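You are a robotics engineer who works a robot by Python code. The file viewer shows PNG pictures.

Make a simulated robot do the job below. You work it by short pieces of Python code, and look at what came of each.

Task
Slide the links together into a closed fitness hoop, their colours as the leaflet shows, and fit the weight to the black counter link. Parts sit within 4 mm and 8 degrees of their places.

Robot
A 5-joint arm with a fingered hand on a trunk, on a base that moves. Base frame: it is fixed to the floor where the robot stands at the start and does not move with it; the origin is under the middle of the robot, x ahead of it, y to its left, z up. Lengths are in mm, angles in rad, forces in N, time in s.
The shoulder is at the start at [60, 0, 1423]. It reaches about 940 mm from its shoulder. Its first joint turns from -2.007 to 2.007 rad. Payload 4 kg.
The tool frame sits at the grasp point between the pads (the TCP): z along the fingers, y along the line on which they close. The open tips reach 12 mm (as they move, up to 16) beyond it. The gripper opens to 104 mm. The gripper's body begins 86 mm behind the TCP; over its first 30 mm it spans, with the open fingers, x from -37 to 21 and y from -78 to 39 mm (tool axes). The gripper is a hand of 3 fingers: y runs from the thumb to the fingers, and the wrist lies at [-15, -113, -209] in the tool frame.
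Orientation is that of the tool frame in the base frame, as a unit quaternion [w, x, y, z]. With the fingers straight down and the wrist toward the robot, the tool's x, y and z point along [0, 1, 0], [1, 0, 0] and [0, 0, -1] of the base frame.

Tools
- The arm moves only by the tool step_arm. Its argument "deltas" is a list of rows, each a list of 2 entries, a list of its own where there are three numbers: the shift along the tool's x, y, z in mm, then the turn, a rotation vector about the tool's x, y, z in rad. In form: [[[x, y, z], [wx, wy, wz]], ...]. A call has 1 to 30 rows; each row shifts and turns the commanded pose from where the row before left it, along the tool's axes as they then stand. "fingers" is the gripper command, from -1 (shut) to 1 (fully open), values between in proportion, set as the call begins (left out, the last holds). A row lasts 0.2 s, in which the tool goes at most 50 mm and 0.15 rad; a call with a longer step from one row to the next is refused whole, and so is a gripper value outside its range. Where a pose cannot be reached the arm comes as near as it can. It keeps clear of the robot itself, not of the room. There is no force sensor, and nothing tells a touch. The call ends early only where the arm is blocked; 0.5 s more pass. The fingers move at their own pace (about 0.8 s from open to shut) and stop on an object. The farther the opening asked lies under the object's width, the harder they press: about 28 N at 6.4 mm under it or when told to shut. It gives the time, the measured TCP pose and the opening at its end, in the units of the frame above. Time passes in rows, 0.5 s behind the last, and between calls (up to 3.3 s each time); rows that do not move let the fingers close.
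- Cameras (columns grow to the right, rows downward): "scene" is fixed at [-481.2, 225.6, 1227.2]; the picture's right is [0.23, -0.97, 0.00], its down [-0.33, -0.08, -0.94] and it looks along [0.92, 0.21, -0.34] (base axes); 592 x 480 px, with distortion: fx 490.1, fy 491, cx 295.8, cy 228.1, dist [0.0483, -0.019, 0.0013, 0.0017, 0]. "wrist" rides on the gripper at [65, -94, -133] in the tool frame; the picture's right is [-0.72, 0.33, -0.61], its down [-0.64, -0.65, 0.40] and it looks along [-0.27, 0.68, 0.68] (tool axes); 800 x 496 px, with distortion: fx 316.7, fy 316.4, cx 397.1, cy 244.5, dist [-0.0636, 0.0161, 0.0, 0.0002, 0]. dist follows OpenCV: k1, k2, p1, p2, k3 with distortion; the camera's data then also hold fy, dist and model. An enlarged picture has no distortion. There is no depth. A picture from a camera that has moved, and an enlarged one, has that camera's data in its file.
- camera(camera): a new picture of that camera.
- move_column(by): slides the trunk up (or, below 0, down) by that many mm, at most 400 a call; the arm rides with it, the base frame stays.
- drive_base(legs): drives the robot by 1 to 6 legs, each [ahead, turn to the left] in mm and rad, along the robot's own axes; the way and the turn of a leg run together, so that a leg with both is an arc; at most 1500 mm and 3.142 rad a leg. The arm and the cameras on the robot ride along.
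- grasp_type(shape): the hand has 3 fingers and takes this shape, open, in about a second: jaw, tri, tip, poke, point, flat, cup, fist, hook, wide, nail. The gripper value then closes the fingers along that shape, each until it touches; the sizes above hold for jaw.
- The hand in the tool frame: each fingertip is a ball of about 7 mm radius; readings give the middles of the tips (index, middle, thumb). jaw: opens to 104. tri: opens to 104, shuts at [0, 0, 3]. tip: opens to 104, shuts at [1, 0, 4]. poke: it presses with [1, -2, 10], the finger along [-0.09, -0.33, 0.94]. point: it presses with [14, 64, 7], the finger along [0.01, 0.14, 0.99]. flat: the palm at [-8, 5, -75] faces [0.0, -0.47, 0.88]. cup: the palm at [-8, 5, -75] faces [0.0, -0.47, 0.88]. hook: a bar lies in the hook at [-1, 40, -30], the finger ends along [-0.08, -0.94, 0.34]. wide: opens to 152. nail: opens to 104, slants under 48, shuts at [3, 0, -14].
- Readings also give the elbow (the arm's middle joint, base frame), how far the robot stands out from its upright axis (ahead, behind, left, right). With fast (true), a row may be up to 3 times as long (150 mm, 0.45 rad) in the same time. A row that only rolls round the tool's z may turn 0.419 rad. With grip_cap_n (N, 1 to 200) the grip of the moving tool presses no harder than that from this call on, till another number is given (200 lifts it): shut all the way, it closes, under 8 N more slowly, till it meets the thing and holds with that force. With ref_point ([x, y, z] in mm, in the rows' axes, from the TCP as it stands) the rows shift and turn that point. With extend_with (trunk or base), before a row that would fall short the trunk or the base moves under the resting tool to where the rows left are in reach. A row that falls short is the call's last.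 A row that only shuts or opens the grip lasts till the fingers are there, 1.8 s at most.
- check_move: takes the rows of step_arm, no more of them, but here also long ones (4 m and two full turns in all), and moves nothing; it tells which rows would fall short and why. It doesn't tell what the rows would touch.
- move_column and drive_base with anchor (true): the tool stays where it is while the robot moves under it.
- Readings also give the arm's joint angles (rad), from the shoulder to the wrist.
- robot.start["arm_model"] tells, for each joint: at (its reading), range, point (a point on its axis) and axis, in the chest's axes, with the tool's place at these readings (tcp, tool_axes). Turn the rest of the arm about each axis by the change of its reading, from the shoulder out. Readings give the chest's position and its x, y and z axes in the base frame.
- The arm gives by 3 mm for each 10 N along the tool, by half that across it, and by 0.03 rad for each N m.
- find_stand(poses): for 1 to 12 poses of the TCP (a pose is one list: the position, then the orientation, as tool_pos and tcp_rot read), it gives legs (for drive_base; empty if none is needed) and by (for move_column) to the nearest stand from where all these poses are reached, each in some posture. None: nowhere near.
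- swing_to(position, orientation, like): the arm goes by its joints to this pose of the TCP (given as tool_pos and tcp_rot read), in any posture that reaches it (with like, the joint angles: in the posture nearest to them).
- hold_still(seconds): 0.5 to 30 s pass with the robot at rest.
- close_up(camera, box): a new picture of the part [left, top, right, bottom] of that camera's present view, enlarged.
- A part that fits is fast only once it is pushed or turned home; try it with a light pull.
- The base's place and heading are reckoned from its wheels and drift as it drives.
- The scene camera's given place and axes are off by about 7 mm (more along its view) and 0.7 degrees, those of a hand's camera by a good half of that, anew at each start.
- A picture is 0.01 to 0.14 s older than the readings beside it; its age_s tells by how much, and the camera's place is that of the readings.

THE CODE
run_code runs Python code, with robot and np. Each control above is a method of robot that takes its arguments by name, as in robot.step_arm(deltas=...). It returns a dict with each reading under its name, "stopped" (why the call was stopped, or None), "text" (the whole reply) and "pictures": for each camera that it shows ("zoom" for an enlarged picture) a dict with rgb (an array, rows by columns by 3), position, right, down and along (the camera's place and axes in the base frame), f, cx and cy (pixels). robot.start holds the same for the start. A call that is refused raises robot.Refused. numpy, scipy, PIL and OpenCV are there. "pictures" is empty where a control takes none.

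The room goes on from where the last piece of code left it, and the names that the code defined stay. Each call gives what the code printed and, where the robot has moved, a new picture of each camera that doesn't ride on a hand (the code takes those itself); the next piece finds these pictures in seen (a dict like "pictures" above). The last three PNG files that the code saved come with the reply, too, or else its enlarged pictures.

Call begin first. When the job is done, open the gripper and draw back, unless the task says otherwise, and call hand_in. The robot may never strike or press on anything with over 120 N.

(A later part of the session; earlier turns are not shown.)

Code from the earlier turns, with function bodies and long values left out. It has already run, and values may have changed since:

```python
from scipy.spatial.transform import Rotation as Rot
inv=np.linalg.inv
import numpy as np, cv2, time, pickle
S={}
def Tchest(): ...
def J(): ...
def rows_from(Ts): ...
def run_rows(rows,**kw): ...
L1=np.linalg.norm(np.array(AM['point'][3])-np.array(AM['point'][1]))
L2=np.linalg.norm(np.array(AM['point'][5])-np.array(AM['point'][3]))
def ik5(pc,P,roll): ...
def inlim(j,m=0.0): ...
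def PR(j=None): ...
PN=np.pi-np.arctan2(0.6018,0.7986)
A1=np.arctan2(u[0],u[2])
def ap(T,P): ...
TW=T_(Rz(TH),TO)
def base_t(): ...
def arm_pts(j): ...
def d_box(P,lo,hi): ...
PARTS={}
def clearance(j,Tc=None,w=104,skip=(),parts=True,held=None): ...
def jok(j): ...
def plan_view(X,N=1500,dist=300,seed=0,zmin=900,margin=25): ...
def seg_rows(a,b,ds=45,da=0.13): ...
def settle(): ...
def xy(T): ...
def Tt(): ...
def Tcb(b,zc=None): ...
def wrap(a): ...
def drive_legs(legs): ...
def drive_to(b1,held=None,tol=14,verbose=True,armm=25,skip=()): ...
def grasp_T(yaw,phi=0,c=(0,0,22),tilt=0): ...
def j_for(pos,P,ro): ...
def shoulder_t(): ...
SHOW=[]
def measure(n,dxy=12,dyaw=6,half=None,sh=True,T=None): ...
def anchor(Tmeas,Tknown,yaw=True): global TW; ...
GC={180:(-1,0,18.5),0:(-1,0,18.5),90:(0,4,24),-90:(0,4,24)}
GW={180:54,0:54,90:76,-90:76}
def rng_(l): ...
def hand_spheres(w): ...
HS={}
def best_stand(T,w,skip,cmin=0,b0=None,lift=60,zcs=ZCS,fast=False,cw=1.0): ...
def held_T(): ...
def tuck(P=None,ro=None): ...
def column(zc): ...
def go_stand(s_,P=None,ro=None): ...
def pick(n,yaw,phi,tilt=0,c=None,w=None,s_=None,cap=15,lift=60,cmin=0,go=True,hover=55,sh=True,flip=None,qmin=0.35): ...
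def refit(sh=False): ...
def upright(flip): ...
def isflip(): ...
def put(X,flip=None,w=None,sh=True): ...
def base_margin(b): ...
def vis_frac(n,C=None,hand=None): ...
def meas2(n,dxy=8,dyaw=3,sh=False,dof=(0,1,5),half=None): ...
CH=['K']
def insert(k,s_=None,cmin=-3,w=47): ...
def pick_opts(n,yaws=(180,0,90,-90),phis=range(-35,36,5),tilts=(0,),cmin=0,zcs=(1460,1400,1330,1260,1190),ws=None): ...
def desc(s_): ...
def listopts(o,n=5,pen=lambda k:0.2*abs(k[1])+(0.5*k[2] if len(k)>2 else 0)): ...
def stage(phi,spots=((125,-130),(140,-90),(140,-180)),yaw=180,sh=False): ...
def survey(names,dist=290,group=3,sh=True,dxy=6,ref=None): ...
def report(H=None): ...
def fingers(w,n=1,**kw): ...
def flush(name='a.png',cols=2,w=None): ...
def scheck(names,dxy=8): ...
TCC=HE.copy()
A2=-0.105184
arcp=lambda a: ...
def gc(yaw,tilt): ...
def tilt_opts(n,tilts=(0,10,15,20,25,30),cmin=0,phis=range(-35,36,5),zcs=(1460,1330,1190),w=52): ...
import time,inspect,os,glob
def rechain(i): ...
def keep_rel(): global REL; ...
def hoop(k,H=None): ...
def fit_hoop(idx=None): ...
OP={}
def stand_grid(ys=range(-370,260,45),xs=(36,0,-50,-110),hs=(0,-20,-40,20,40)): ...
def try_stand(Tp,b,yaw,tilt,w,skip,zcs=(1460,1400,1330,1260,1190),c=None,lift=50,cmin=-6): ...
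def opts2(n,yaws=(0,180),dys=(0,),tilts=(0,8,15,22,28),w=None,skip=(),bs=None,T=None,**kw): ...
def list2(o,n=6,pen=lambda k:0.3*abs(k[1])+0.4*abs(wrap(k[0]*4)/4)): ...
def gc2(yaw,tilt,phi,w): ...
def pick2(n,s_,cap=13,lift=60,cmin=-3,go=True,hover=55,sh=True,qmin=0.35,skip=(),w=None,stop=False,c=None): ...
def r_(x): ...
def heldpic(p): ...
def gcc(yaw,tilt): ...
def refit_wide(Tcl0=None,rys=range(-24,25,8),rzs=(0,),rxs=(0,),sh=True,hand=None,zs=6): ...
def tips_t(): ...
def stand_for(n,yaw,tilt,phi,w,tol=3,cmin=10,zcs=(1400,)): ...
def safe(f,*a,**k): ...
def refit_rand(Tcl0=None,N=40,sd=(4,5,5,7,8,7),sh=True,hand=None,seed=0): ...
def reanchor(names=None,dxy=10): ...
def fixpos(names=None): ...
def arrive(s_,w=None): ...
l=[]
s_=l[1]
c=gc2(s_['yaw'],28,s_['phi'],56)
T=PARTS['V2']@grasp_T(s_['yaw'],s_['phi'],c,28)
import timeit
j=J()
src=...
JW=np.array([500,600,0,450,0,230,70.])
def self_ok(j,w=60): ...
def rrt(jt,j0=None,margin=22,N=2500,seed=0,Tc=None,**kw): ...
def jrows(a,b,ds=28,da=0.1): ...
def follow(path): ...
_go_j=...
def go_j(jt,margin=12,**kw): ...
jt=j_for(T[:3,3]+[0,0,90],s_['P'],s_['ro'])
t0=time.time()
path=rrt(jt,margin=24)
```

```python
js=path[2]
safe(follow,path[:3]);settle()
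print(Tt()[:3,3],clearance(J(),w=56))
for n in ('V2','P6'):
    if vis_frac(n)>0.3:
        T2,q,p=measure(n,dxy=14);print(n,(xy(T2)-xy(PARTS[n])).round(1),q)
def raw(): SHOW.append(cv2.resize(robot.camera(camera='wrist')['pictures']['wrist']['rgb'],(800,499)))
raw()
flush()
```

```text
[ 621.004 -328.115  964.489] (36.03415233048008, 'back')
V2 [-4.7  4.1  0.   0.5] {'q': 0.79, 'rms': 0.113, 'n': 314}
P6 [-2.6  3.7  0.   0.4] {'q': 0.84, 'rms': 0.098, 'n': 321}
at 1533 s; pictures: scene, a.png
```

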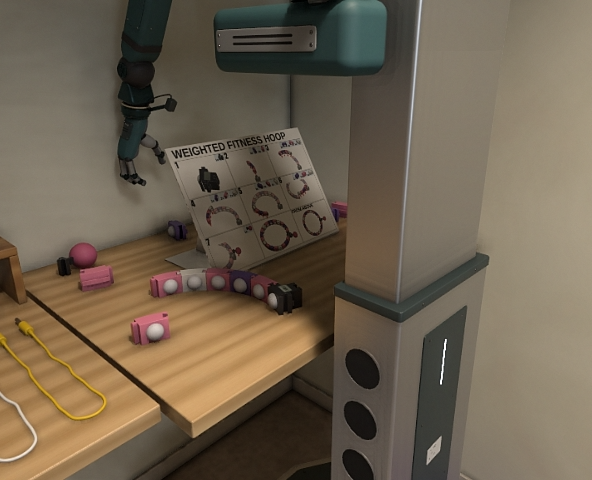

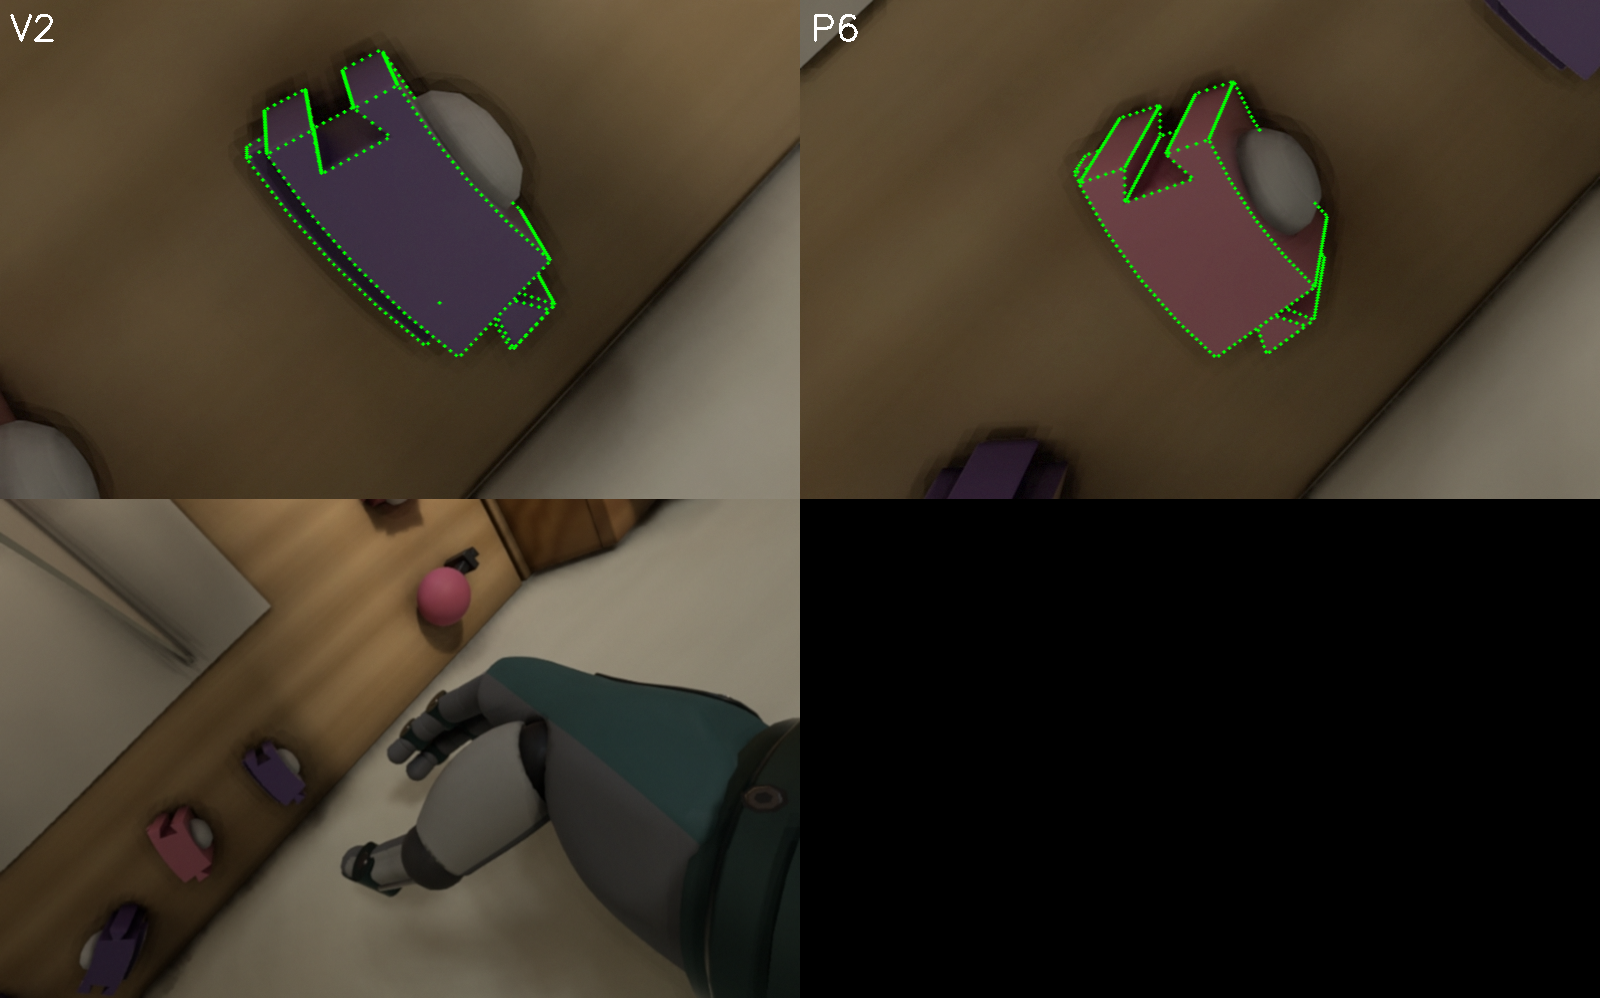

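```python
reanchor(['V2'])
l=[]
for yaw in (159,162,165): 
    for s in try_stand(PARTS['V2'],base_t(),yaw,28,56,('V2',),zcs=(1400,)): print(yaw,round(s['phi']),desc(s));l.append(s)
s_=l[1]
safe(pick2,'V2',s_,go=False,hover=42,lift=35,cmin=5)
if HS:
    Th=Tt()@held_T();print(Th[:3,3].round(1),Rot.from_matrix(Th[:3,:3]).as_euler('ZYX',degrees=True).round(1))
    d,q=refit(sh=True);print(S['grip_width'],d.round(1),q)
flush()
```

```text
anchored on V2 [-4.7  4.1  0.5] 0.77
159 -23 [   5. -359.   -1.] zc1400 f0 s484 cl26(leaf) c3
162 -28 [   5. -359.   -1.] zc1400 f0 s466 cl20(leaf) c3
 seen off by [ 0.8 -0.4 -0.2] 0.72
 phi -27.4 clear (19.175249206240473, 'leaf')
 tips z [ 7.  14.5 37.6] 42.1
 refit [(0.73, 194), (0.72, 194), (0.72, 194), (0.72, 194)] pos [ 610.  -386.8  782.7] ZYX [-124.2   -5.9   -0.3] tips [[-20.0, -17.0, 11.0], [-29.0, -2.0, 16.0], [17.0, -8.0, 30.0]]
 closed 34.3 moved [  2.5   0.1   1.9  -1.6  -5.8 -25.5] 0.73 tips [[-19.0, -17.0, 12.0], [-29.0, -2.0, 17.0], [17.0, -8.0, 31.0]]
 lifted 32.9 slip [-0.2 -0.  -0.6 -1.1 -0.2 -1.2] 0.7 tips [[-19.0, -17.0, 11.0], [-29.0, -3.0, 17.0], [17.0, -8.0, 31.0]]
 lifted 32.9 slip [-0.2 -0.1 -0.5 -1.2 -0.2 -1.1] 0.78 tips [[-19.0, -17.0, 11.0], [-29.0, -3.0, 17.0], [17.0, -7.0, 30.0]]
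[ 609.4 -387.   816.2] [-125.4   -6.2   -1.4]
32.9 [-0.   0.  -0.   0.2  0.  -0.1] {'q': 0.74, 'rms': 0.099, 'n': 220}
at 1544 s; pictures: scene, a.png
```

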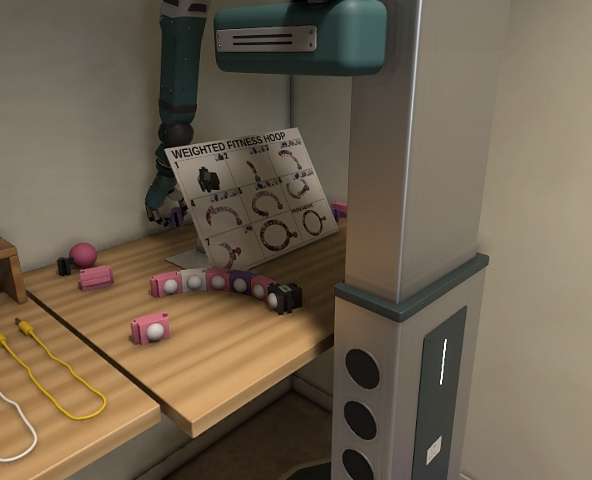

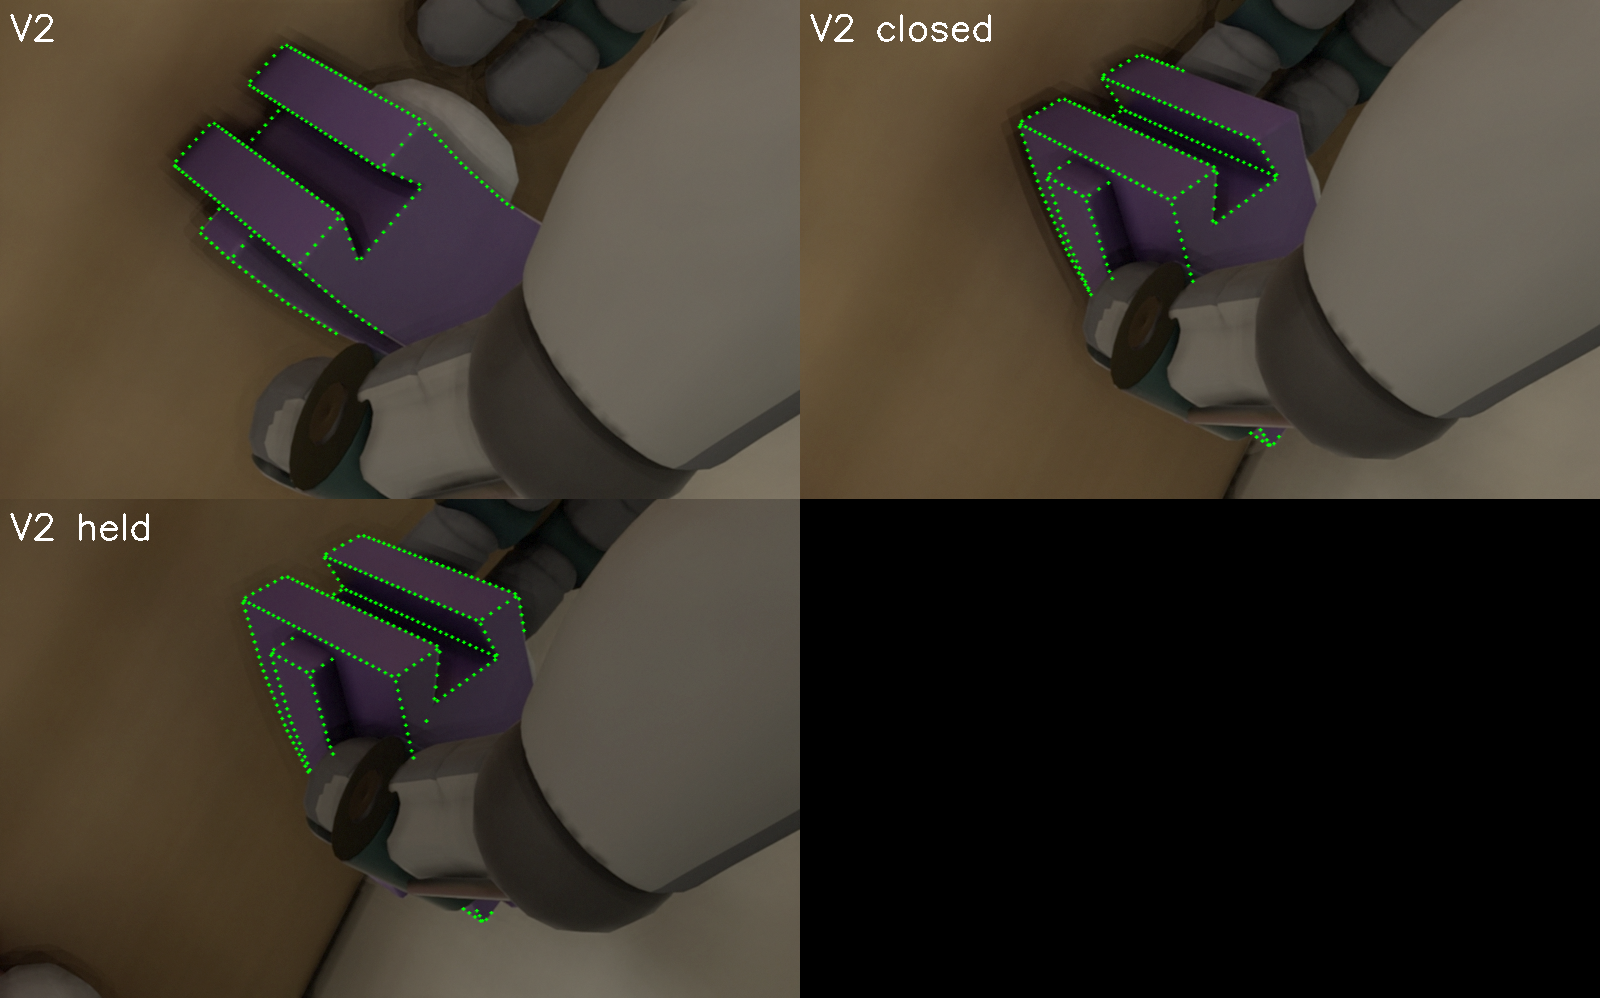

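```python
def out_front():
    P0,r0=PR();zc=S['chest position'][2]
    j=ik5([60+200,0,910-zc],min(P0,3.0),r0)
    path=rrt(j,margin=24,held=held_T()) or rrt(j,margin=16,held=held_T())
    print(' way out',[ (inv(TW)@Tchest()@arm_pts(b)[3])[:3,3].round().tolist() for b in path],min(clearance(a+(b-a)*s,held=held_T(),w=S['grip_width']) for a,b in zip(path[:-1],path[1:]) for s in np.linspace(0,1,30)))
    follow(path);settle()
    if HS: d,q=refit();print(' held',S['grip_width'],d.round(1),q['q'])
if safe(out_front)!='ERR':
    safe(stage,-18,spots=((125,-140),(140,-190),(120,-100)),sh=True)
flush()
```

```text
way out [[604.0, -375.0, 841.0], [606.0, -401.0, 834.0], [596.0, -286.0, 948.0], [467.0, -423.0, 1131.0], [314.0, -470.0, 1066.0], [264.0, -364.0, 910.0]] (23.032685194875384, 'leaf')
 held 30.1 [ 0.   1.   0.6  3.1 -1.6  0.9] 0.78
stage at [ 125. -140.   80.] [ -49. -281.    0.] zc1400 f1 s270 cl44(P3) c2 [ -51. -336.    0.] zc1400 f1 s350 cl43(P3) c1
place stand [ -49. -281.    0.] zc 1400 flip 1 s 270 clear (44.452482843746445, 'P3')
base [ -49.602 -284.148   -0.494] asked [ -49.371 -281.397    0.   ] margin 103
 anchored on P3 [ 4.1 -1.3 -0.3] 0.72
 yaw off by -1.8
 released V2 [ 125.3 -139.6   78.5] shift [-1.5 -0.3  0.2] 0.74
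at 1578 s; pictures: scene, a.png
```

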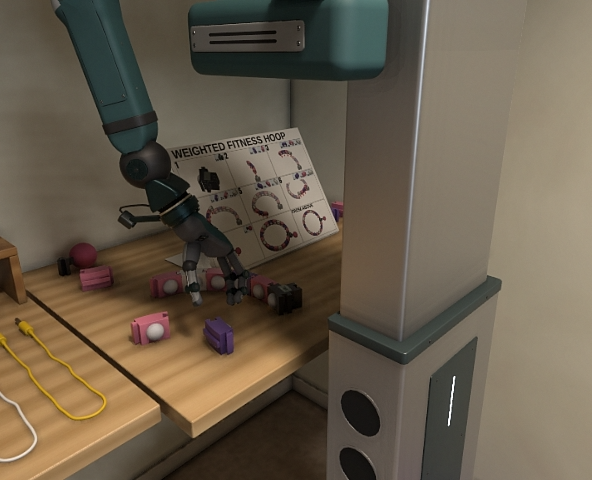

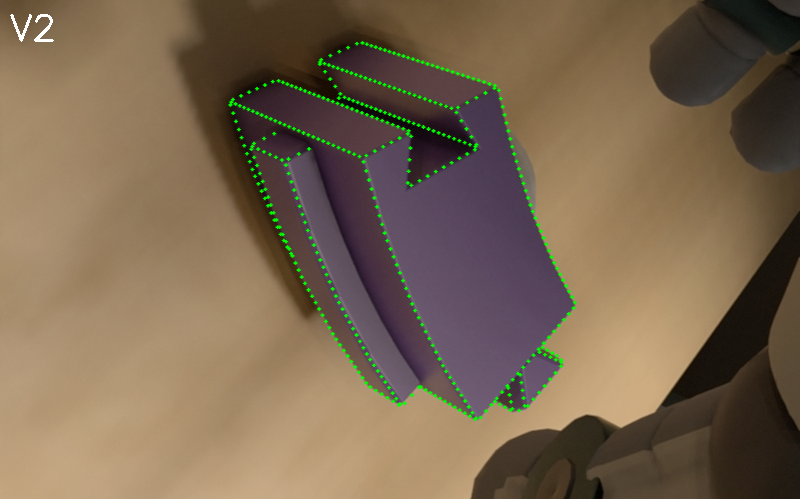

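```python
t0=time.time()
if safe(pick,'V2',180,-18,sh=False)!='ERR': safe(insert,6)
print(time.time()-t0)
flush()
```

```text
pick V2 stand [ -33. -299.    0.] zc 1400 flip 1 s 310 clear (41.632572149867954, 'P3')
base [ -34.497 -300.104   -0.154] asked [ -33.182 -299.161    0.   ] margin 89
 seen off by [ 0.2  0.6 -0. ] 0.65
 phi -18.2 clear (41.47513448939888, 'P3')
 closed 34.0 moved [ 0.9 -0.1  0.8  0.4 -0.5 -0.1] 0.78
 lifted 33.9 slip [-0.2  0.4 -0.5  0.4 -0.  -0.6] 0.88
insert stand [  5. -40.   0.] zc 1400 flip 1 s 430 clear (25.006079383039243, 'leaf') steer -1.5
base [ 15.191 -34.925   0.623] asked [  5.254 -40.177   0.   ] margin 38
 anchored on P5 [4.1 6.  0.6] 0.65
 yaw off by 0.3
  aligned [-0.17  1.46  2.81 -0.64 -0.01 -0.2 ] its 5 0.78 0.74 232
  seated [  0.27  -0.03 -37.3    0.32  -0.51   0.48] slip [-0.2  0.1 -0.1 -0.3  0.8  0.1] prev moved [-0.9  1.3 -1. ] 0.78 0.89
 released V2 [ 358.4 -133.4    1.8] shift [ 0.   0.9 -0.4] 0.66
DONE 6 V2 joint [-0.6   1.15 -0.78  0.14] [0.7, 0.73] off the circle [-2.6  2.7  1.8]
112.89071083068848
at 1622 s; pictures: scene, a.png
```

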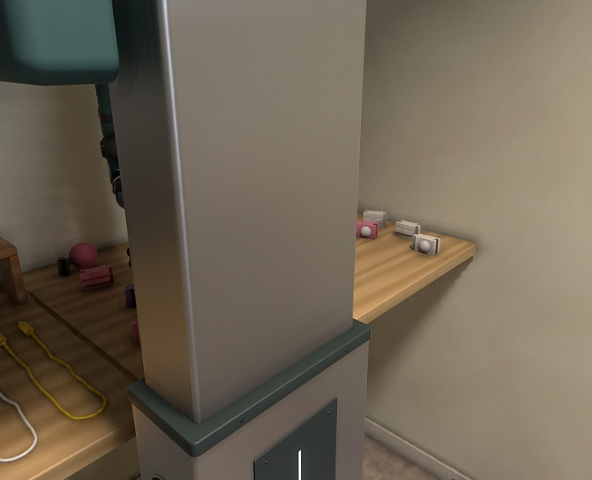

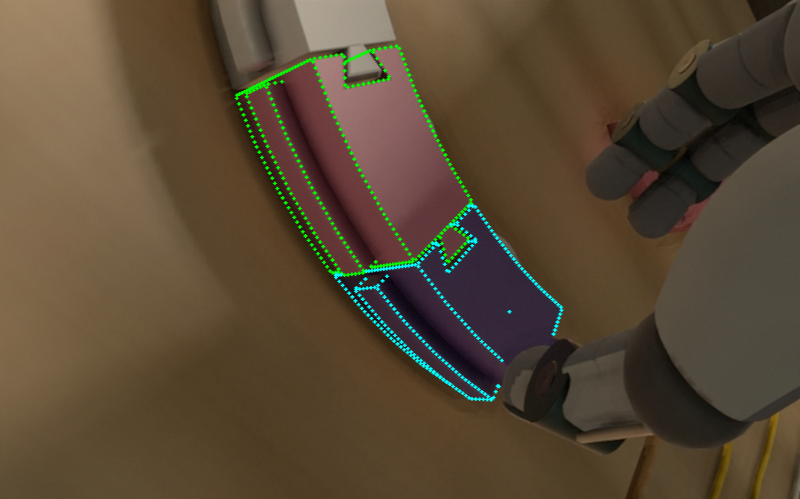

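```python
t0=time.time()
if safe(pick,'P3',180,-17,sh=False)!='ERR': safe(insert,7)
print(time.time()-t0)
for n in ('W2','W3','W4','P10','P4'):
    o=pick_opts(n,yaws=(180,0),cmin=3);print(n,rng_([k[1] for k in o if k[0]==180]),'|',rng_([k[1] for k in o if k[0]==0]));listopts(o,3)
flush()
```

```text
pick P3 stand [16. 38.  0.] zc 1400 flip 1 s 310 clear (63.28796503766891, 'V2')
base [11.732 39.967  1.52 ] asked [15.549 38.279  0.   ] margin 39
 seen off by [3.2 1.4 0.2] 0.82
 phi -16.1 clear (63.14891694826365, 'V2')
 closed 33.6 moved [ 0.8  0.2  0.1 -0.2 -0.5 -0.6] 0.73
 lifted 33.2 slip [-0.  -0.2  0.3  0.8 -0.   1.3] 0.81
insert stand [  9. -81.   0.] zc 1400 flip 1 s 400 clear (39.17928192509777, 'P5') steer -1.25
base [ 14.55  -81.254   0.044] asked [  9.161 -81.103   0.   ] margin 40
 anchored on V2 [-0.5 -5.3  0.2] 0.76
 yaw off by -0.5
  aligned [ 0.29  0.85  2.6  -1.86  0.43 -0.08] its 4 0.79 0.7 236
  seated [ -0.27   1.87 -37.75  -3.04   2.11   0.17] slip [ 0.3  0.3  0.3  1.7 -0.1 -1.4] prev moved [-1.7 -0.3 -0.2] 0.73 0.81
 released P3 [348.4 -81.7  18.6] shift [ 0.8 -0.9  2. ] 0.69
DONE 7 P3 joint [ 0.1   0.79  0.16 -1.01] [0.68, 0.62] off the circle [-3.1  3.5  0.5]
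108.26010465621948
W2 -10..15 | -
    (180, -5, 0) [ -12. -238.    0.] zc1400 f0 s510 cl12(right) c14
    (180, 0, 0) [ -81. -272.    0.] zc1400 f0 s510 cl10(right) c17
    (180, -10, 0) [ 25. -95.   0.] zc1190 f0 s630 cl14(right) c17
W3 5..35 | -
    (180, 10, 0) [ -67. -168.  -20.] zc1400 f0 s510 cl26(right) c4
    (180, 5, 0) [-12. -37. -20.] zc1190 f0 s630 cl27(right) c6
    (180, 15, 0) [-136. -185.  -20.] zc1400 f0 s510 cl26(right) c5
W4 - | 0..35
    (0, 0, 0) [-26. -90. -20.] zc1400 f0 s510 cl37(W3) c4
    (0, 5, 0) [-103.  -98.  -20.] zc1400 f0 s510 cl38(W3) c4
    (0, 10, 0) [-176. -112.  -20.] zc1400 f0 s510 cl40(W3) c5
P10 10..30 | -5..35
    (0, 0, 0) [ -64. -147.    0.] zc1400 f0 s510 cl32(W2) c3
    (0, -5, 0) [   9. -120.    0.] zc1400 f0 s510 cl32(W2) c4
    (0, 5, 0) [-133. -180.    0.] zc1400 f0 s510 cl33(W2) c4
P4 -35..35 | -15..-10,10..25
    (180, 5, 0) [  6. -47.   0.] zc1400 f0 s310 cl45(WT) c1
    (180, 0, 0) [-19.  17.   0.] zc1400 f0 s350 cl44(WT) c2
    (180, 10, 0) [ -3. -98.   0.] zc1400 f0 s310 cl45(WT) c1
at 1666 s; pictures: scene, a.png
```

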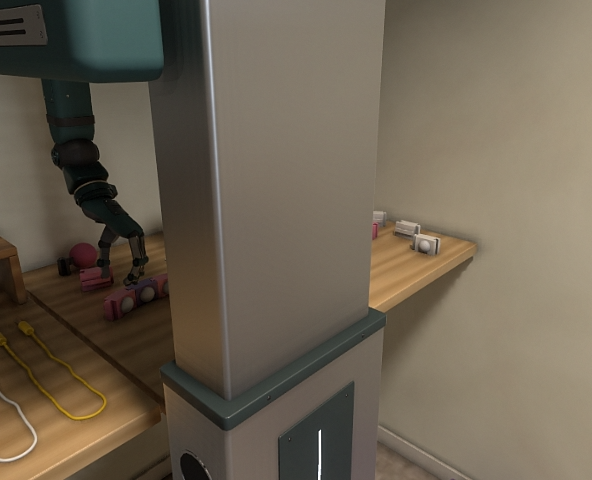

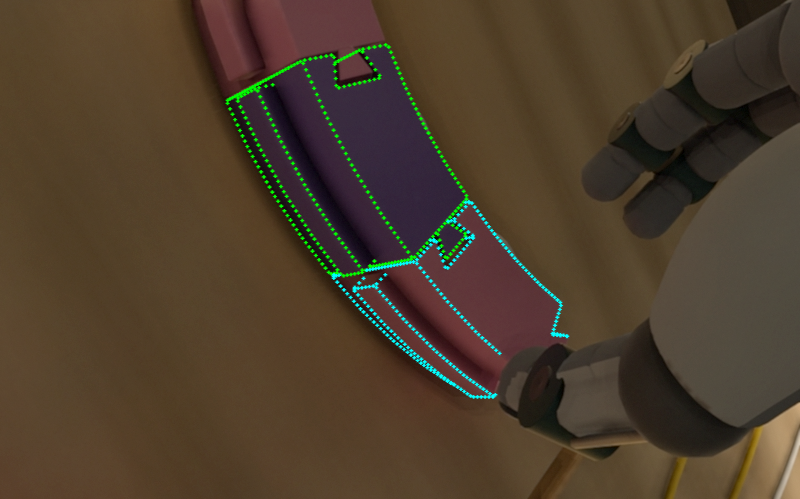

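```python
src='''
def pickA(n,yaw,phi,cmin=0,**kw):
    """standard pick with a new anchor after the drive"""
    s_=best_stand(PARTS[n]@grasp_T(yaw,phi,GC[yaw]),GW[yaw],(n,),cmin=cmin);s_['w']=GW[yaw]
    print('pick',n,yaw,phi,desc(s_));arrive(s_)
    pick(n,yaw,phi,go=False,flip=s_['flip'],sh=False,cmin=cmin,**kw)
'''
open('lib21.py','a').write(src);exec(src)
t0=time.time()
if safe(pickA,'W3',180,11)!='ERR': safe(insert,8)
print(time.time()-t0)
flush()
```

```text
pick W3 180 11 [ -87. -172.  -10.] zc1400 f0 s520 cl26(right) c4
base [ -92.517 -170.977   -9.225] asked [ -87.073 -171.795  -10.   ] margin 124
 anchored on P2 [-2.9 -1.1  0. ] 0.83
 seen off by [-5.8  2.  -0.5] 0.72
 phi 11.2 clear (26.44671944915126, 'right')
 closed 36.9 moved [ 1.  -0.  -0.8 -0.2  0.  -0.2] 0.79
 lifted 34.7 slip [ 0.  -0.1  0.4  0.3  0.2  0.3] 0.81
insert stand [  12. -309.    0.] zc 1400 flip 1 s 490 clear (43.65704898121212, 'V2') steer 0.0
base [   6.983 -311.937   -1.315] asked [  11.932 -308.734    0.   ] margin 45
 anchored on P3 [-0.8 -1.2  0.4] 0.83
 yaw off by 0.5
  aligned [ 0.02  1.21  2.33  0.88 -0.34 -0.01] its 6 0.78 0.69 230
  seated [ -0.37   0.76 -38.29  -0.03  -0.04  -0.13] slip [-0.5  0.   0.1  0.3 -0.2 -0.3] prev moved [-0.3  0.5  0.6] 0.81 0.83
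 released W3 [323.6 -35.4  36.7] shift [ 0.8  0.3 -0.5] 0.71
DONE 8 W3 joint [-0.71  0.91 -1.5  -0.31] [0.68, 0.75] off the circle [-3.7  4.8  0.9]
133.39981150627136
at 1726 s; pictures: scene, a.png
```

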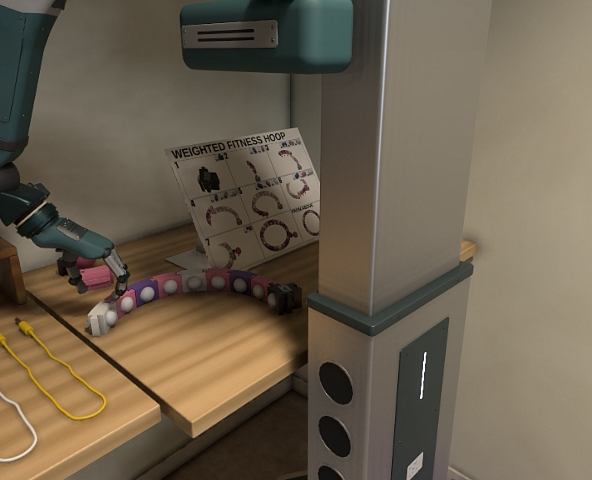

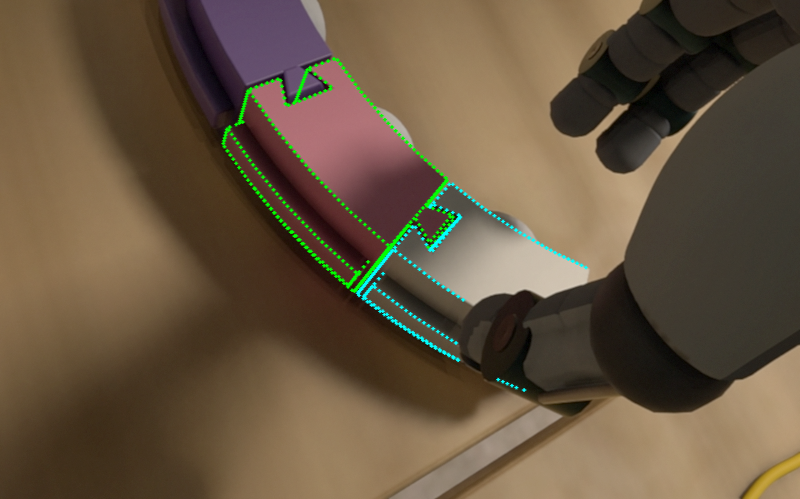

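```python
t0=time.time()
if safe(pickA,'P4',180,-18)!='ERR': safe(insert,9)
print(time.time()-t0)
flush()
```

```text
pick P4 180 -18 [ 36. 222.   0.] zc1400 f0 s385 cl38(WT) c12
base [ 37.109 223.671   0.505] asked [ 35.873 222.497   0.   ] margin 71
 no anchor on P4 [-1.7 11.5  2.3] 0.56
 anchored on P4 [-1.  14.6  1.1] 0.8
base [ 38.367 217.311  -0.58 ]
 seen off by [-0.1  0.9 -0. ] 0.66
 phi -17.6 clear (38.335379742503335, 'WT')
 closed 35.4 moved [ 0.7  0.2  0.  -0.1 -0.1 -0.4] 0.76
 lifted 33.6 slip [-0.4  0.  -0.1 -0.1 -0.5  0.4] 0.83
insert stand [   8. -148.    0.] zc 1400 flip 1 s 385 clear (37.42725575816696, 'P3') steer 0.0
base [   2.215 -151.393   -0.292] asked [   8.36  -147.855    0.   ] margin 52
 anchored on W3 [ 4.4 -2.5 -0. ] 0.79
 yaw off by -0.7
  aligned [-0.08  1.3   2.91 -0.57 -0.1   0.16] its 6 0.81 0.77 259
  seated [  0.11   1.12 -37.69  -1.06   0.67   0.14] slip [-0.2  0.4 -0.   0.7 -0.2 -0.2] prev moved [-0.7 -0.3  0.2] 0.79 0.8
 released P4 [284.9   1.1  54.9] shift [0.4 0.8 0.7] 0.82
DONE 9 P4 joint [-0.7   1.51 -1.23 -0.05] [0.65, 0.71] off the circle [-3.   7.1  0.8]
144.7189223766327
at 1796 s; pictures: scene, a.png
```

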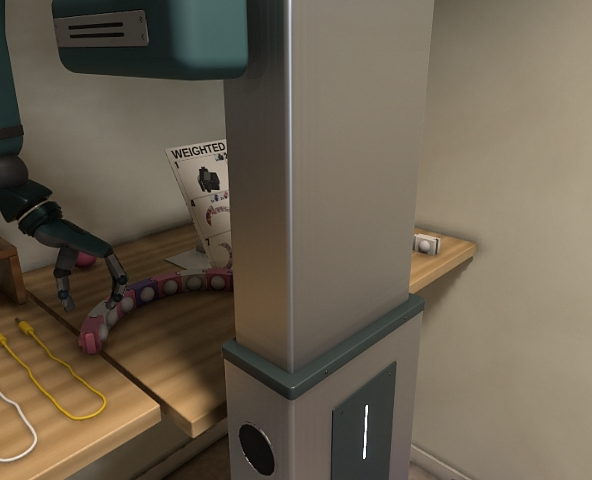

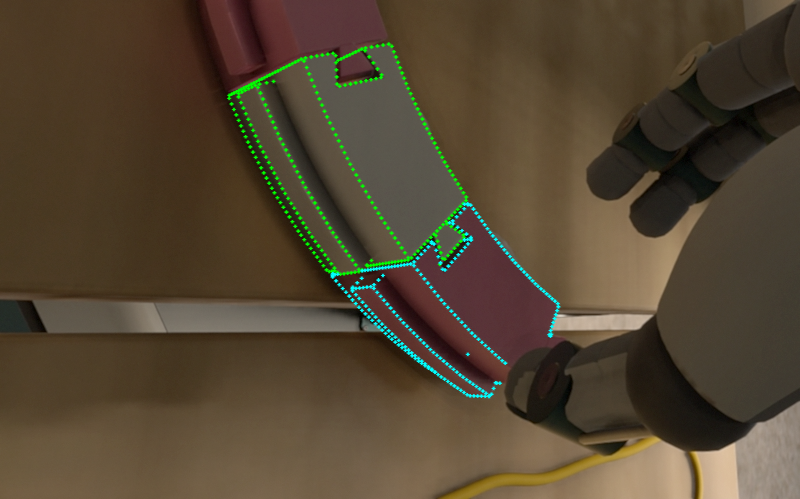

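```python
bs=stand_grid(ys=list(range(-360,-100,30))+list(range(-90,200,45)),xs=(30,0,-40,-80,-130))
t0=time.time()
for n in ['P6','V3','V4','P7','P8','V5','P9']:
    OP[n]=opts2(n,yaws=(180,),dys=(0,-10,-20,-28,10,20,30),tilts=(0,10,18,24,30),bs=bs,cmin=-3,lift=35);print(n,xy(PARTS[n])[[0,1,3]].round(),round(time.time()-t0));list2(OP[n],5,pen=lambda k:0.3*abs(k[1])+0.3*abs(k[0]-185))
```

```text
P6 [ 596. -481. -111.] 3
    (160, 30) phi -21 [ -40. -300.    0.] zc1400 f0 s547 cl26(leaf) c3 j3 0.92
    (152, 30) phi -23 [   0. -210.    0.] zc1400 f0 s535 cl29(back) c1 j3 0.99
    (152, 24) phi -22 [ -40. -330.  -20.] zc1400 f0 s528 cl17(leaf) c7 j3 1.02
    (170, 30) phi -21 [ -80. -360.  -40.] zc1330 f0 s578 cl17(leaf) c12 j3 0.98
    (160, 24) phi -25 [ -80. -360.  -40.] zc1330 f0 s558 cl-1(leaf) c40 j3 1.08
V3 [ 622. -592.   22.] 6
    (160, 30) phi -5 [   0. -330.    0.] zc1260 f1 s611 cl19(back) c6 j3 0.98
    (152, 30) phi -4 [   0. -300.    0.] zc1260 f1 s622 cl20(back) c6 j3 0.90
    (170, 30) phi -7 [   0. -330.    0.] zc1260 f1 s618 cl2(back) c30 j3 0.93
    (152, 24) phi -6 [   0. -330.    0.] zc1190 f1 s635 cl5(back) c28 j3 0.95
    (160, 24) phi -9 [   0. -330.    0.] zc1190 f1 s641 cl-2(back) c37 j3 0.90
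V4 [ 600. -692. -108.] 8
P7 [ 603. -778.  128.] 13
    (180, 18) phi 4 [  30. -360.    0.] zc1260 f0 s617 cl24(leaf) c12 j3 0.91
    (170, 18) phi 9 [  30. -360.    0.] zc1260 f0 s608 cl19(leaf) c12 j3 0.97
    (180, 24) phi 3 [  30. -360.    0.] zc1190 f0 s643 cl21(back) c14 j3 0.88
    (190, 18) phi 1 [  30. -360.    0.] zc1260 f0 s622 cl15(back) c17 j3 0.87
    (170, 24) phi 6 [  30. -360.    0.] zc1190 f0 s635 cl16(back) c16 j3 0.94
P8 [ 508. -773.   26.] 14
    (210, 30) phi 24 [  30. -150.    0.] zc1190 f0 s655 cl-3(leaf) c44 j3 0.72
V5 [ 405. -752.  -84.] 20
    (170, 24) phi 19 [   0. -330.    0.] zc1260 f1 s617 cl10(leaf) c19 j3 0.88
    (160, 30) phi 15 [   0. -330.    0.] zc1260 f1 s598 cl11(plate) c17 j3 1.05
    (180, 18) phi 20 [   0. -360.    0.] zc1260 f1 s610 cl7(leaf) c27 j3 0.92
    (152, 30) phi 26 [   0. -330.    0.] zc1190 f1 s640 cl12(plate) c18 j3 0.86
    (160, 24) phi 28 [  30. -330.    0.] zc1190 f1 s631 cl11(P9) c24 j3 0.93
P9 [ 410. -814.  100.] 32
    (200, 0) phi 8 [ -80. -330.  -20.] zc1400 f0 s516 cl-3(V5) c36 j3 0.97
    (210, 10) phi -0 [ -80. -330.    0.] zc1330 f0 s574 cl0(right) c32 j3 0.97
    (160, 10) phi 29 [   0. -270.    0.] zc1400 f0 s514 cl-1(right) c32 j3 0.93
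    (210, 0) phi 3 [-130. -330.  -20.] zc1330 f0 s556 cl-1(V5) c35 j3 1.03
    (200, 10) phi -0 [   0. -240.    0.] zc1260 f0 s600 cl-3(right) c36 j3 1.01
at 1796 s; pictures: none, as the robot has not moved
```

```python
src='''
def path_info(path,**kw):
    kw.setdefault('w',S['grip_width'])
    return [(inv(TW)@Tchest()@arm_pts(b)[3])[:3,3].round().tolist() for b in path],min(clearance(a+(b-a)*s,**kw) for a,b in zip(path[:-1],path[1:]) for s in np.linspace(0,1,30))
def out_front():
    P0,r0=PR();zc=S['chest position'][2];path=None
    for m in (24,16,11):
        for rho,z,az in ((200,910,0),(240,900,0.3),(280,890,0.5),(330,900,0.7),(380,900,0.8)):
            j=ik5([60+rho*np.cos(az),rho*np.sin(az),z-zc],min(P0,3.0),r0)
            if jok(j) and self_ok(j) and j[3]<2.45 and clearance(j,held=held_T(),w=S['grip_width'])[0]>30: path=rrt(j,margin=m,held=held_T(),N=1200);break
        if path: break
    if not path: raise RuntimeError('no way out')
    print(' way out',path_info(path,held=held_T()))
    follow(path);settle()
    if HS: d,q=refit();print(' held',S['grip_width'],d.round(1),q['q'])
def restand(n,s_,yaws=None,tilts=None):
    l=[]
    for yaw in (yaws or (s_['yaw'],)):
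        for tilt in (tilts or (s_['tilt'],)): l+=try_stand(PARTS[n],base_t(),yaw,tilt,s_['w'],(n,),zcs=(S['chest position'][2],),lift=35)
    for s in l: print('  from here',s['yaw'],s['tilt'],round(s['phi']),desc(s))
    return l
def prelook(n,s_,hover=42):
    c=gc2(s_['yaw'],s_['tilt'],s_['phi'],s_['w']);T=PARTS[n]@grasp_T(s_['yaw'],s_['phi'],c,s_['tilt']);fingers(s_['w'])
    jt=j_for(T[:3,3]+[0,0,hover],s_['P'],s_['ro']);path=rrt(jt,margin=26) or rrt(jt,margin=18);Tc=inv(TW)@Tchest()
    print(' way in',path_info(path))
    for i,(a,b) in enumerate(zip(path[:-1],path[1:])):
        for s in np.linspace(0,1,13)[1:]:
            j=a+(b-a)*s;C=Tc@arm_pts(j)[3]@TCC
            if np.linalg.norm(C[:3,3]-PARTS[n][:3,3])<380 and vis_frac(n,C)>0.85:
                follow(path[:i+1]+[j]);settle();print(' look from',Tt()[:3,3].round(),clearance(J(),w=s_['w']))
                ok=reanchor([n],dxy=14);raw();return ok
    raise RuntimeError('not visible on the way')
'''
open('lib23.py','w').write(src);exec(src)
s_=OP['V3'][160,30];s_['w']=56
def step1():
    arrive(s_);l=restand('V3',s_);prelook('V3',l[0]);return restand('V3',s_,yaws=(156,160,164),tilts=(28,30))
l=safe(step1)
flush()
```

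```text
base [   2.6   -328.501    0.116] asked [   0. -330.    0.] margin 52
 anchored on V1 [ 0.4 -1.4 -0. ] 0.8
ERR RuntimeError('cannot lower the trunk') [('step1', 37), ('arrive', 36), ('go_stand', 46)]
at 1815 s; pictures: scene, a.png
```

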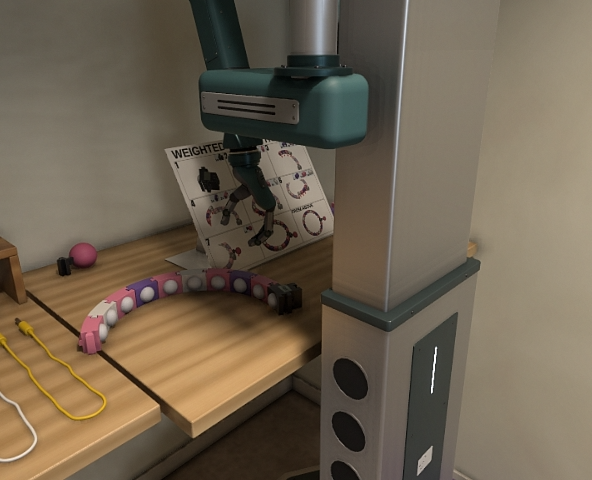

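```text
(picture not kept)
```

```python
src='''
def set_trunk(zc,near_j=None):
    z0=S['chest position'][2]
    if abs(zc-z0)<=8: return
    b=base_t();kw=dict(w=S['grip_width'],held=held_T());zs=np.linspace(z0,zc,5)
    def good(j): return all(clearance(j,Tcb(b,z),**kw)[0]>30 for z in zs)
    if not good(J()):
        rng=np.random.default_rng(1);j0=J();c=[]
        for k in range(1500):
            az=rng.uniform(-0.8,1.2);rho=rng.uniform(180,520);j=ik5([60+rho*np.cos(az),rho*np.sin(az),rng.uniform(880,1200)-min(z0,zc)],rng.uniform(1.7,3.3),j0[6])
            if jok(j) and j[3]<2.4: c.append((np.linalg.norm((j-j0)*JW)+(0 if near_j is None else np.linalg.norm((j-near_j)*JW)),j))
        c.sort(key=lambda z:z[0])
        j=next(j for _,j in c if self_ok(j) and good(j));go_j(j,margin=20,held=held_T())
    column(zc)
def go_stand(s_,P=None,ro=None):
    b=s_['b'];d=b-base_t();zc=S['chest position'][2]
    if np.hypot(*d[:2])>3 or abs(d[2])>1.5:
        if s_['zc']>zc+8 and s_['zc']>1400: set_trunk(s_['zc'])
        elif zc<1390: set_trunk(1400)
        tuck(P,ro);drive_to(b,held=held_T(),armm=15)
    set_trunk(s_['zc'])
'''
open('lib23.py','a').write(src);exec(src)
print(S['chest position'],Tt()[:3,3])
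def step1():
    set_trunk(1260);l=restand('V3',s_);prelook('V3',l[0]);return restand('V3',s_,yaws=(156,160,164),tilts=(28,30))
l=safe(step1)
flush()
```

```text
[273.3, 307.5, 1317.3] [ 290.82  -327.694  891.266]
  from here 160 30 -5 [   1. -328.    0.] zc1260 f1 s611 cl19(back) c0
 way in ([[485.0, -139.0, 949.0], [571.0, -179.0, 980.0], [547.0, -280.0, 1015.0], [599.0, -613.0, 1033.0], [617.0, -594.0, 851.0]], (9.33159200797395, 'V3'))
 look from [ 613. -610.  973.] (27.735427577634482, 'back')
 anchored on V3 [-3.2  3.7  0.3] 0.79
  from here 156 28 -5 [   6. -328.   -0.] zc1260 f1 s614 cl18(back) c0
  from here 156 30 -4 [   6. -328.   -0.] zc1260 f1 s605 cl21(back) c0
  from here 160 28 -6 [   6. -328.   -0.] zc1260 f1 s617 cl12(back) c10
  from here 160 30 -5 [   6. -328.   -0.] zc1260 f1 s607 cl19(back) c0
  from here 164 28 -7 [   6. -328.   -0.] zc1260 f1 s620 cl5(back) c20
  from here 164 30 -6 [   6. -328.   -0.] zc1260 f1 s609 cl12(back) c9
at 1829 s; pictures: scene, a.png
```

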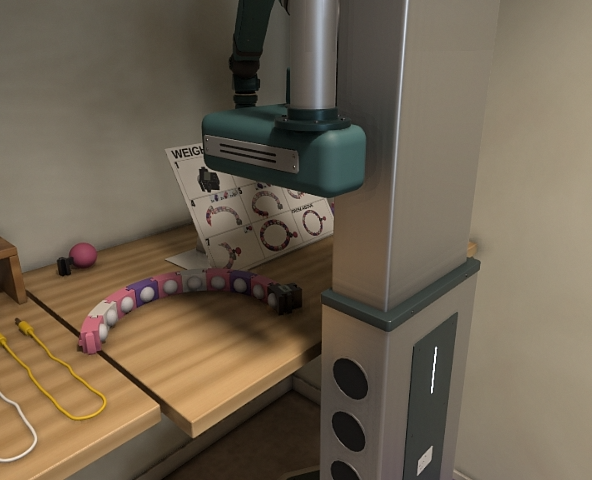

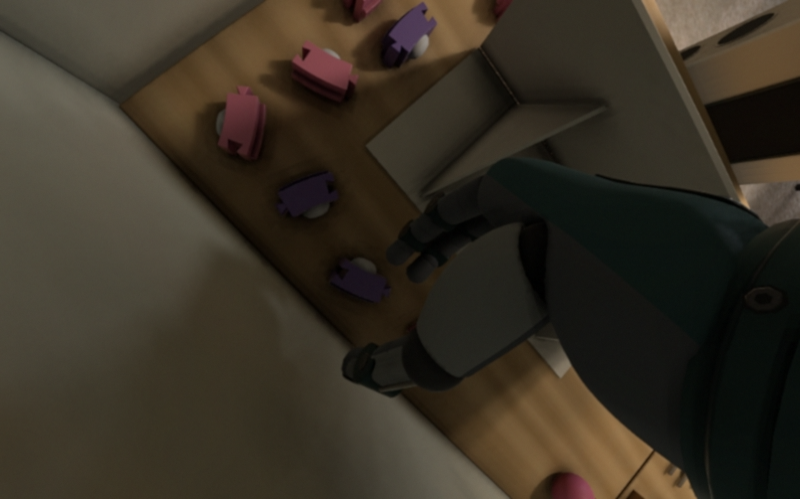

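```python
def held_info(sh=True):
    Th=Tt()@held_T();print(' held at',Th[:3,3].round(1),Rot.from_matrix(Th[:3,:3]).as_euler('ZYX',degrees=True).round(1))
    d,q=refit(sh=sh);print(' ',S['grip_width'],d.round(1),q)
s1=[s for s in l if s['yaw']==160 and s['tilt']==30][0]
safe(pick2,'V3',s1,go=False,hover=45,lift=35,cmin=8)
if HS: safe(held_info)
flush()
```

```text
seen off by [ 0.1  0.3 -0.3] 0.6
 phi -4.8 clear (16.187895338021008, 'back')
 tips z [ 8.7  9.6 36. ] 38.8
 refit [(0.79, 208), (0.79, 208), (0.79, 207), (0.79, 207)] pos [ 626.  -596.5  783.5] ZYX [ 10.9 -10.    0.4] tips [[-27.0, -6.0, 11.0], [-25.0, 12.0, 12.0], [19.0, -6.0, 29.0]]
 closed 34.5 moved [ -0.8  -6.    2.8  -0.6 -10.  -11.5] 0.79 tips [[-27.0, -6.0, 11.0], [-25.0, 11.0, 12.0], [18.0, -7.0, 29.0]]
 lifted 34.4 slip [ 0.1  0.1 -0.2  0.4  0.   0.1] 0.82 tips [[-27.0, -6.0, 11.0], [-25.0, 12.0, 12.0], [18.0, -6.0, 30.0]]
 lifted 35.1 slip [-0.1  0.4 -0.1  0.1 -0.3  0.8] 0.85 tips [[-27.0, -6.0, 11.0], [-25.0, 12.0, 12.0], [18.0, -7.0, 30.0]]
 held at [ 625.  -594.4  816.8] [ 12.  -10.3   0.5]
  35.1 [-0.  -0.  -0.   0.1 -0.  -0. ] {'q': 0.84, 'rms': 0.084, 'n': 228}
at 1841 s; pictures: scene, a.png
```

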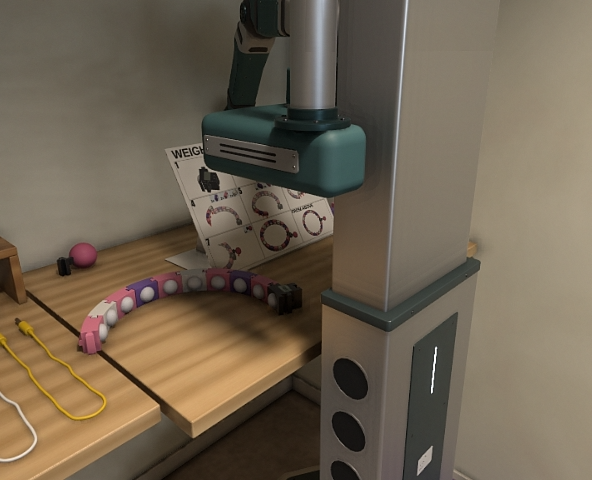

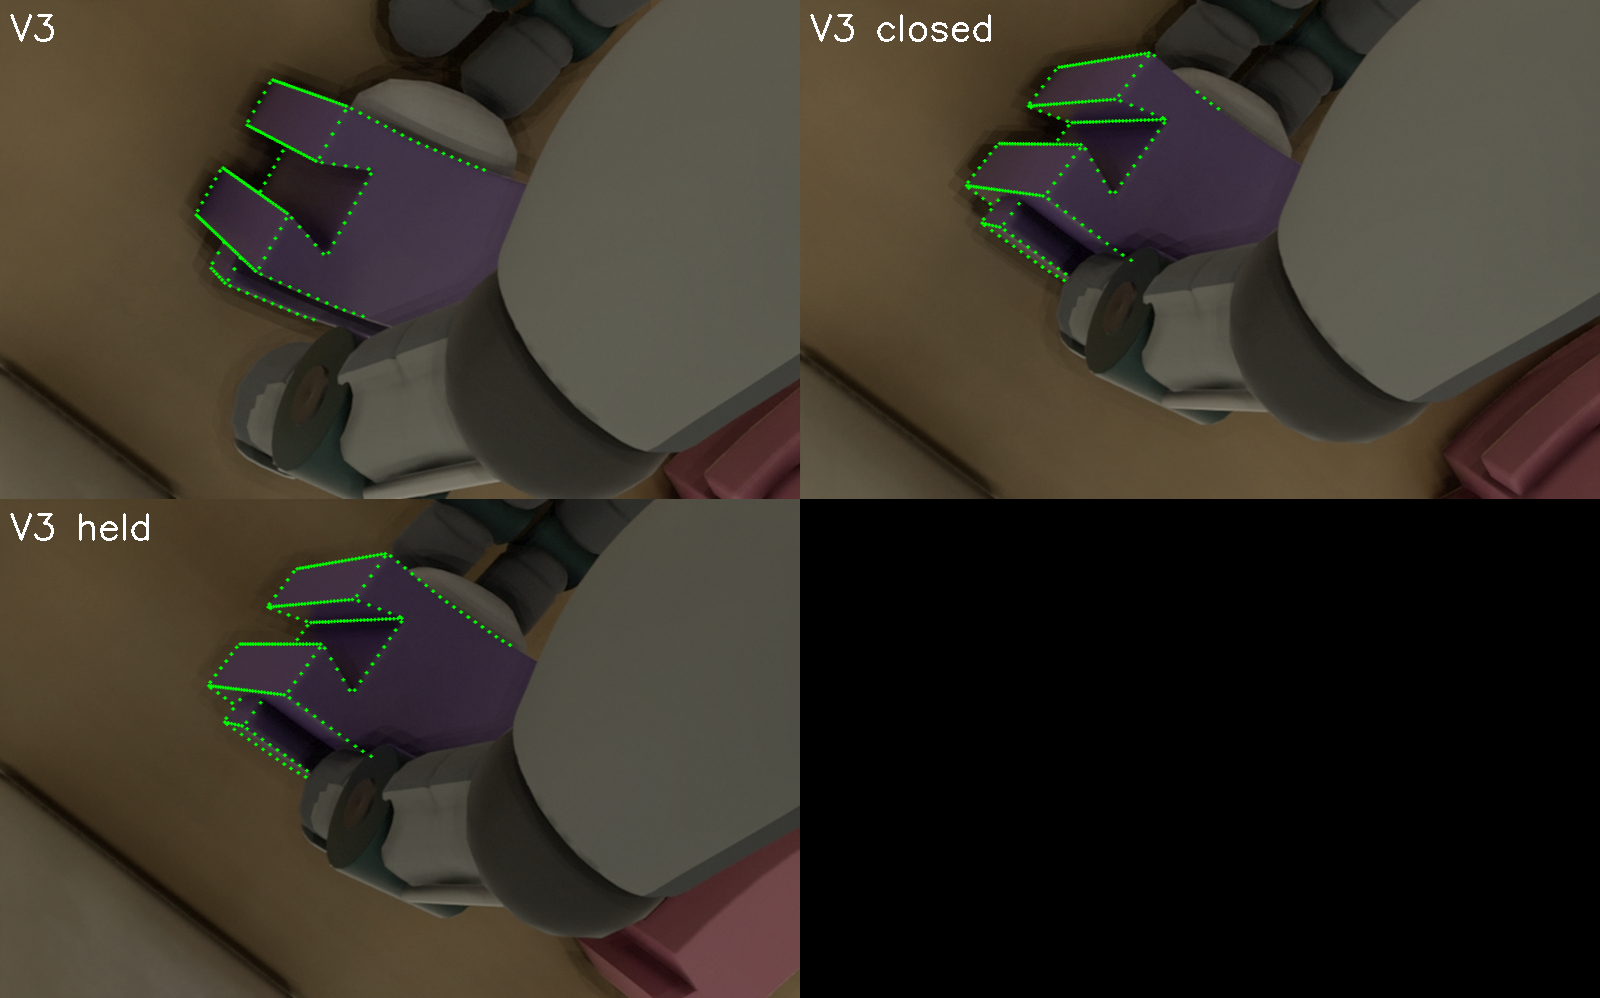

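```python
SPOTS=((150,-150),(190,-150),(140,-110),(170,-190))
def step2(phi):
    n=HS['n'];out_front();set_trunk(1400);stage(phi,spots=SPOTS,sh=True);pick(n,180,phi,sh=False)
t0=time.time()
safe(step2,-20);print(time.time()-t0)
flush()
```

```text
way out ([[617.0, -600.0, 840.0], [604.0, -615.0, 861.0], [595.0, -483.0, 1001.0], [597.0, -250.0, 1035.0], [329.0, -58.0, 900.0]], (18.23921983184914, 'back'))
 held 35.5 [ 0.7 -0.1  0.4 -0.5  0.6 -0.6] 0.84
stage at [ 190. -150.   70.] [ -19. -341.    0.] zc1400 f1 s270 cl58(K) c1 [ -21. -316.    0.] zc1400 f1 s350 cl72(P3) c1
place stand [ -19. -341.    0.] zc 1400 flip 1 s 270 clear (58.40702643269273, 'K')
base [ -16.996 -343.261    0.131] asked [ -18.559 -341.368    0.   ] margin 49
 anchored on W1 [ 2.4 -3.6  1.7] 0.68
ERR TypeError("unsupported operand type(s) for -: 'NoneType' and 'float'") [('stage', 92), ('place', 60), ('fix_yaw', 40)]
57.21518516540527
at 1864 s; pictures: scene, a.png
```

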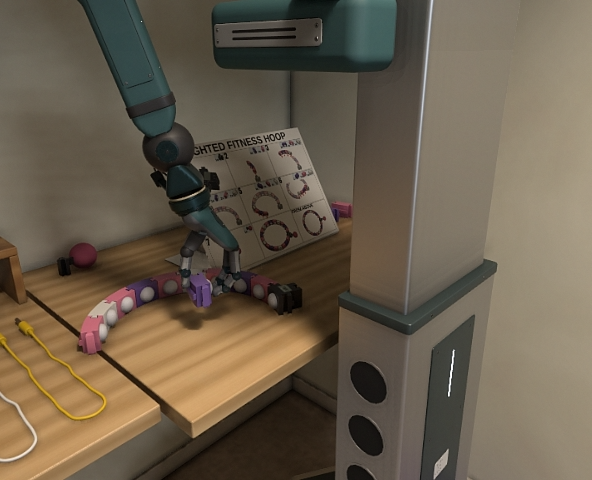

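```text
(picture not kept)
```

```python
print(J(),upright(isflip()))
def s3():
    put([190,-150],sh=True)
    o=survey(CH,ref=['K','P1','V1'],sh=False);report();print(fit_hoop())
    print(scheck(['K','V1','W1','V2','P4','V3']) and '')
safe(s3)
flush()
```

```text
[-0.934  1.307  0.     2.128  0.    -0.002  2.967] (np.float64(3.4395271721388925), np.float64(2.988600915376004))
 released V3 [ 190.7 -148.7   67. ] shift [-0.2 -0.  -1.8] 0.77
 anchored on V1 [-0.6  1.3 -1.9] 0.89
 0 K    radial   0.6 along  -1.1 yaw  -0.2 | joint  0.00  0.00 bend  0.00
 1 P1   radial   0.4 along  -0.9 yaw  -0.2 | joint -0.06  1.03 bend -0.02
 2 V1   radial   0.1 along  -0.2 yaw   0.1 | joint -0.12  1.58 bend  0.32
 3 P2   radial  -0.6 along  -0.1 yaw   0.5 | joint -0.39  0.71 bend  0.33
 4 W1   radial  -1.4 along   0.5 yaw   1.5 | joint -0.11  1.16 bend  1.01
 5 P5   radial  -2.9 along   1.1 yaw   2.9 | joint  0.14  0.67 bend  1.40
 6 V2   radial  -4.0 along   2.2 yaw   1.9 | joint  0.66  0.77 bend -1.03
 7 P3   radial  -4.9 along   4.0 yaw   2.2 | joint -0.05  1.18 bend  0.38
 8 W3   radial  -4.9 along   5.8 yaw   1.0 | joint  0.02  0.95 bend -1.27
 9 P4   radial  -4.0 along   8.1 yaw   1.0 | joint -0.36  1.62 bend  0.02
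(np.float64(189.7), np.float64(-136.7), np.float64(-106.6))
  scene K [ 2.4 -0.3 -0.1] 0.71
  scene V1 [ 1.2 -0.6  1.7] 0.68
  scene W1 [ 2.  -1.3  0.4] 0.61
  scene V2 [ 1.4 -1.4  0.2] 0.5
  scene P4 [ 1.9 -2.1 -0.3] 0.73
  scene V3 [-2.  -4.4  1.7] 0.83
at 1884 s; pictures: scene, a.png
```

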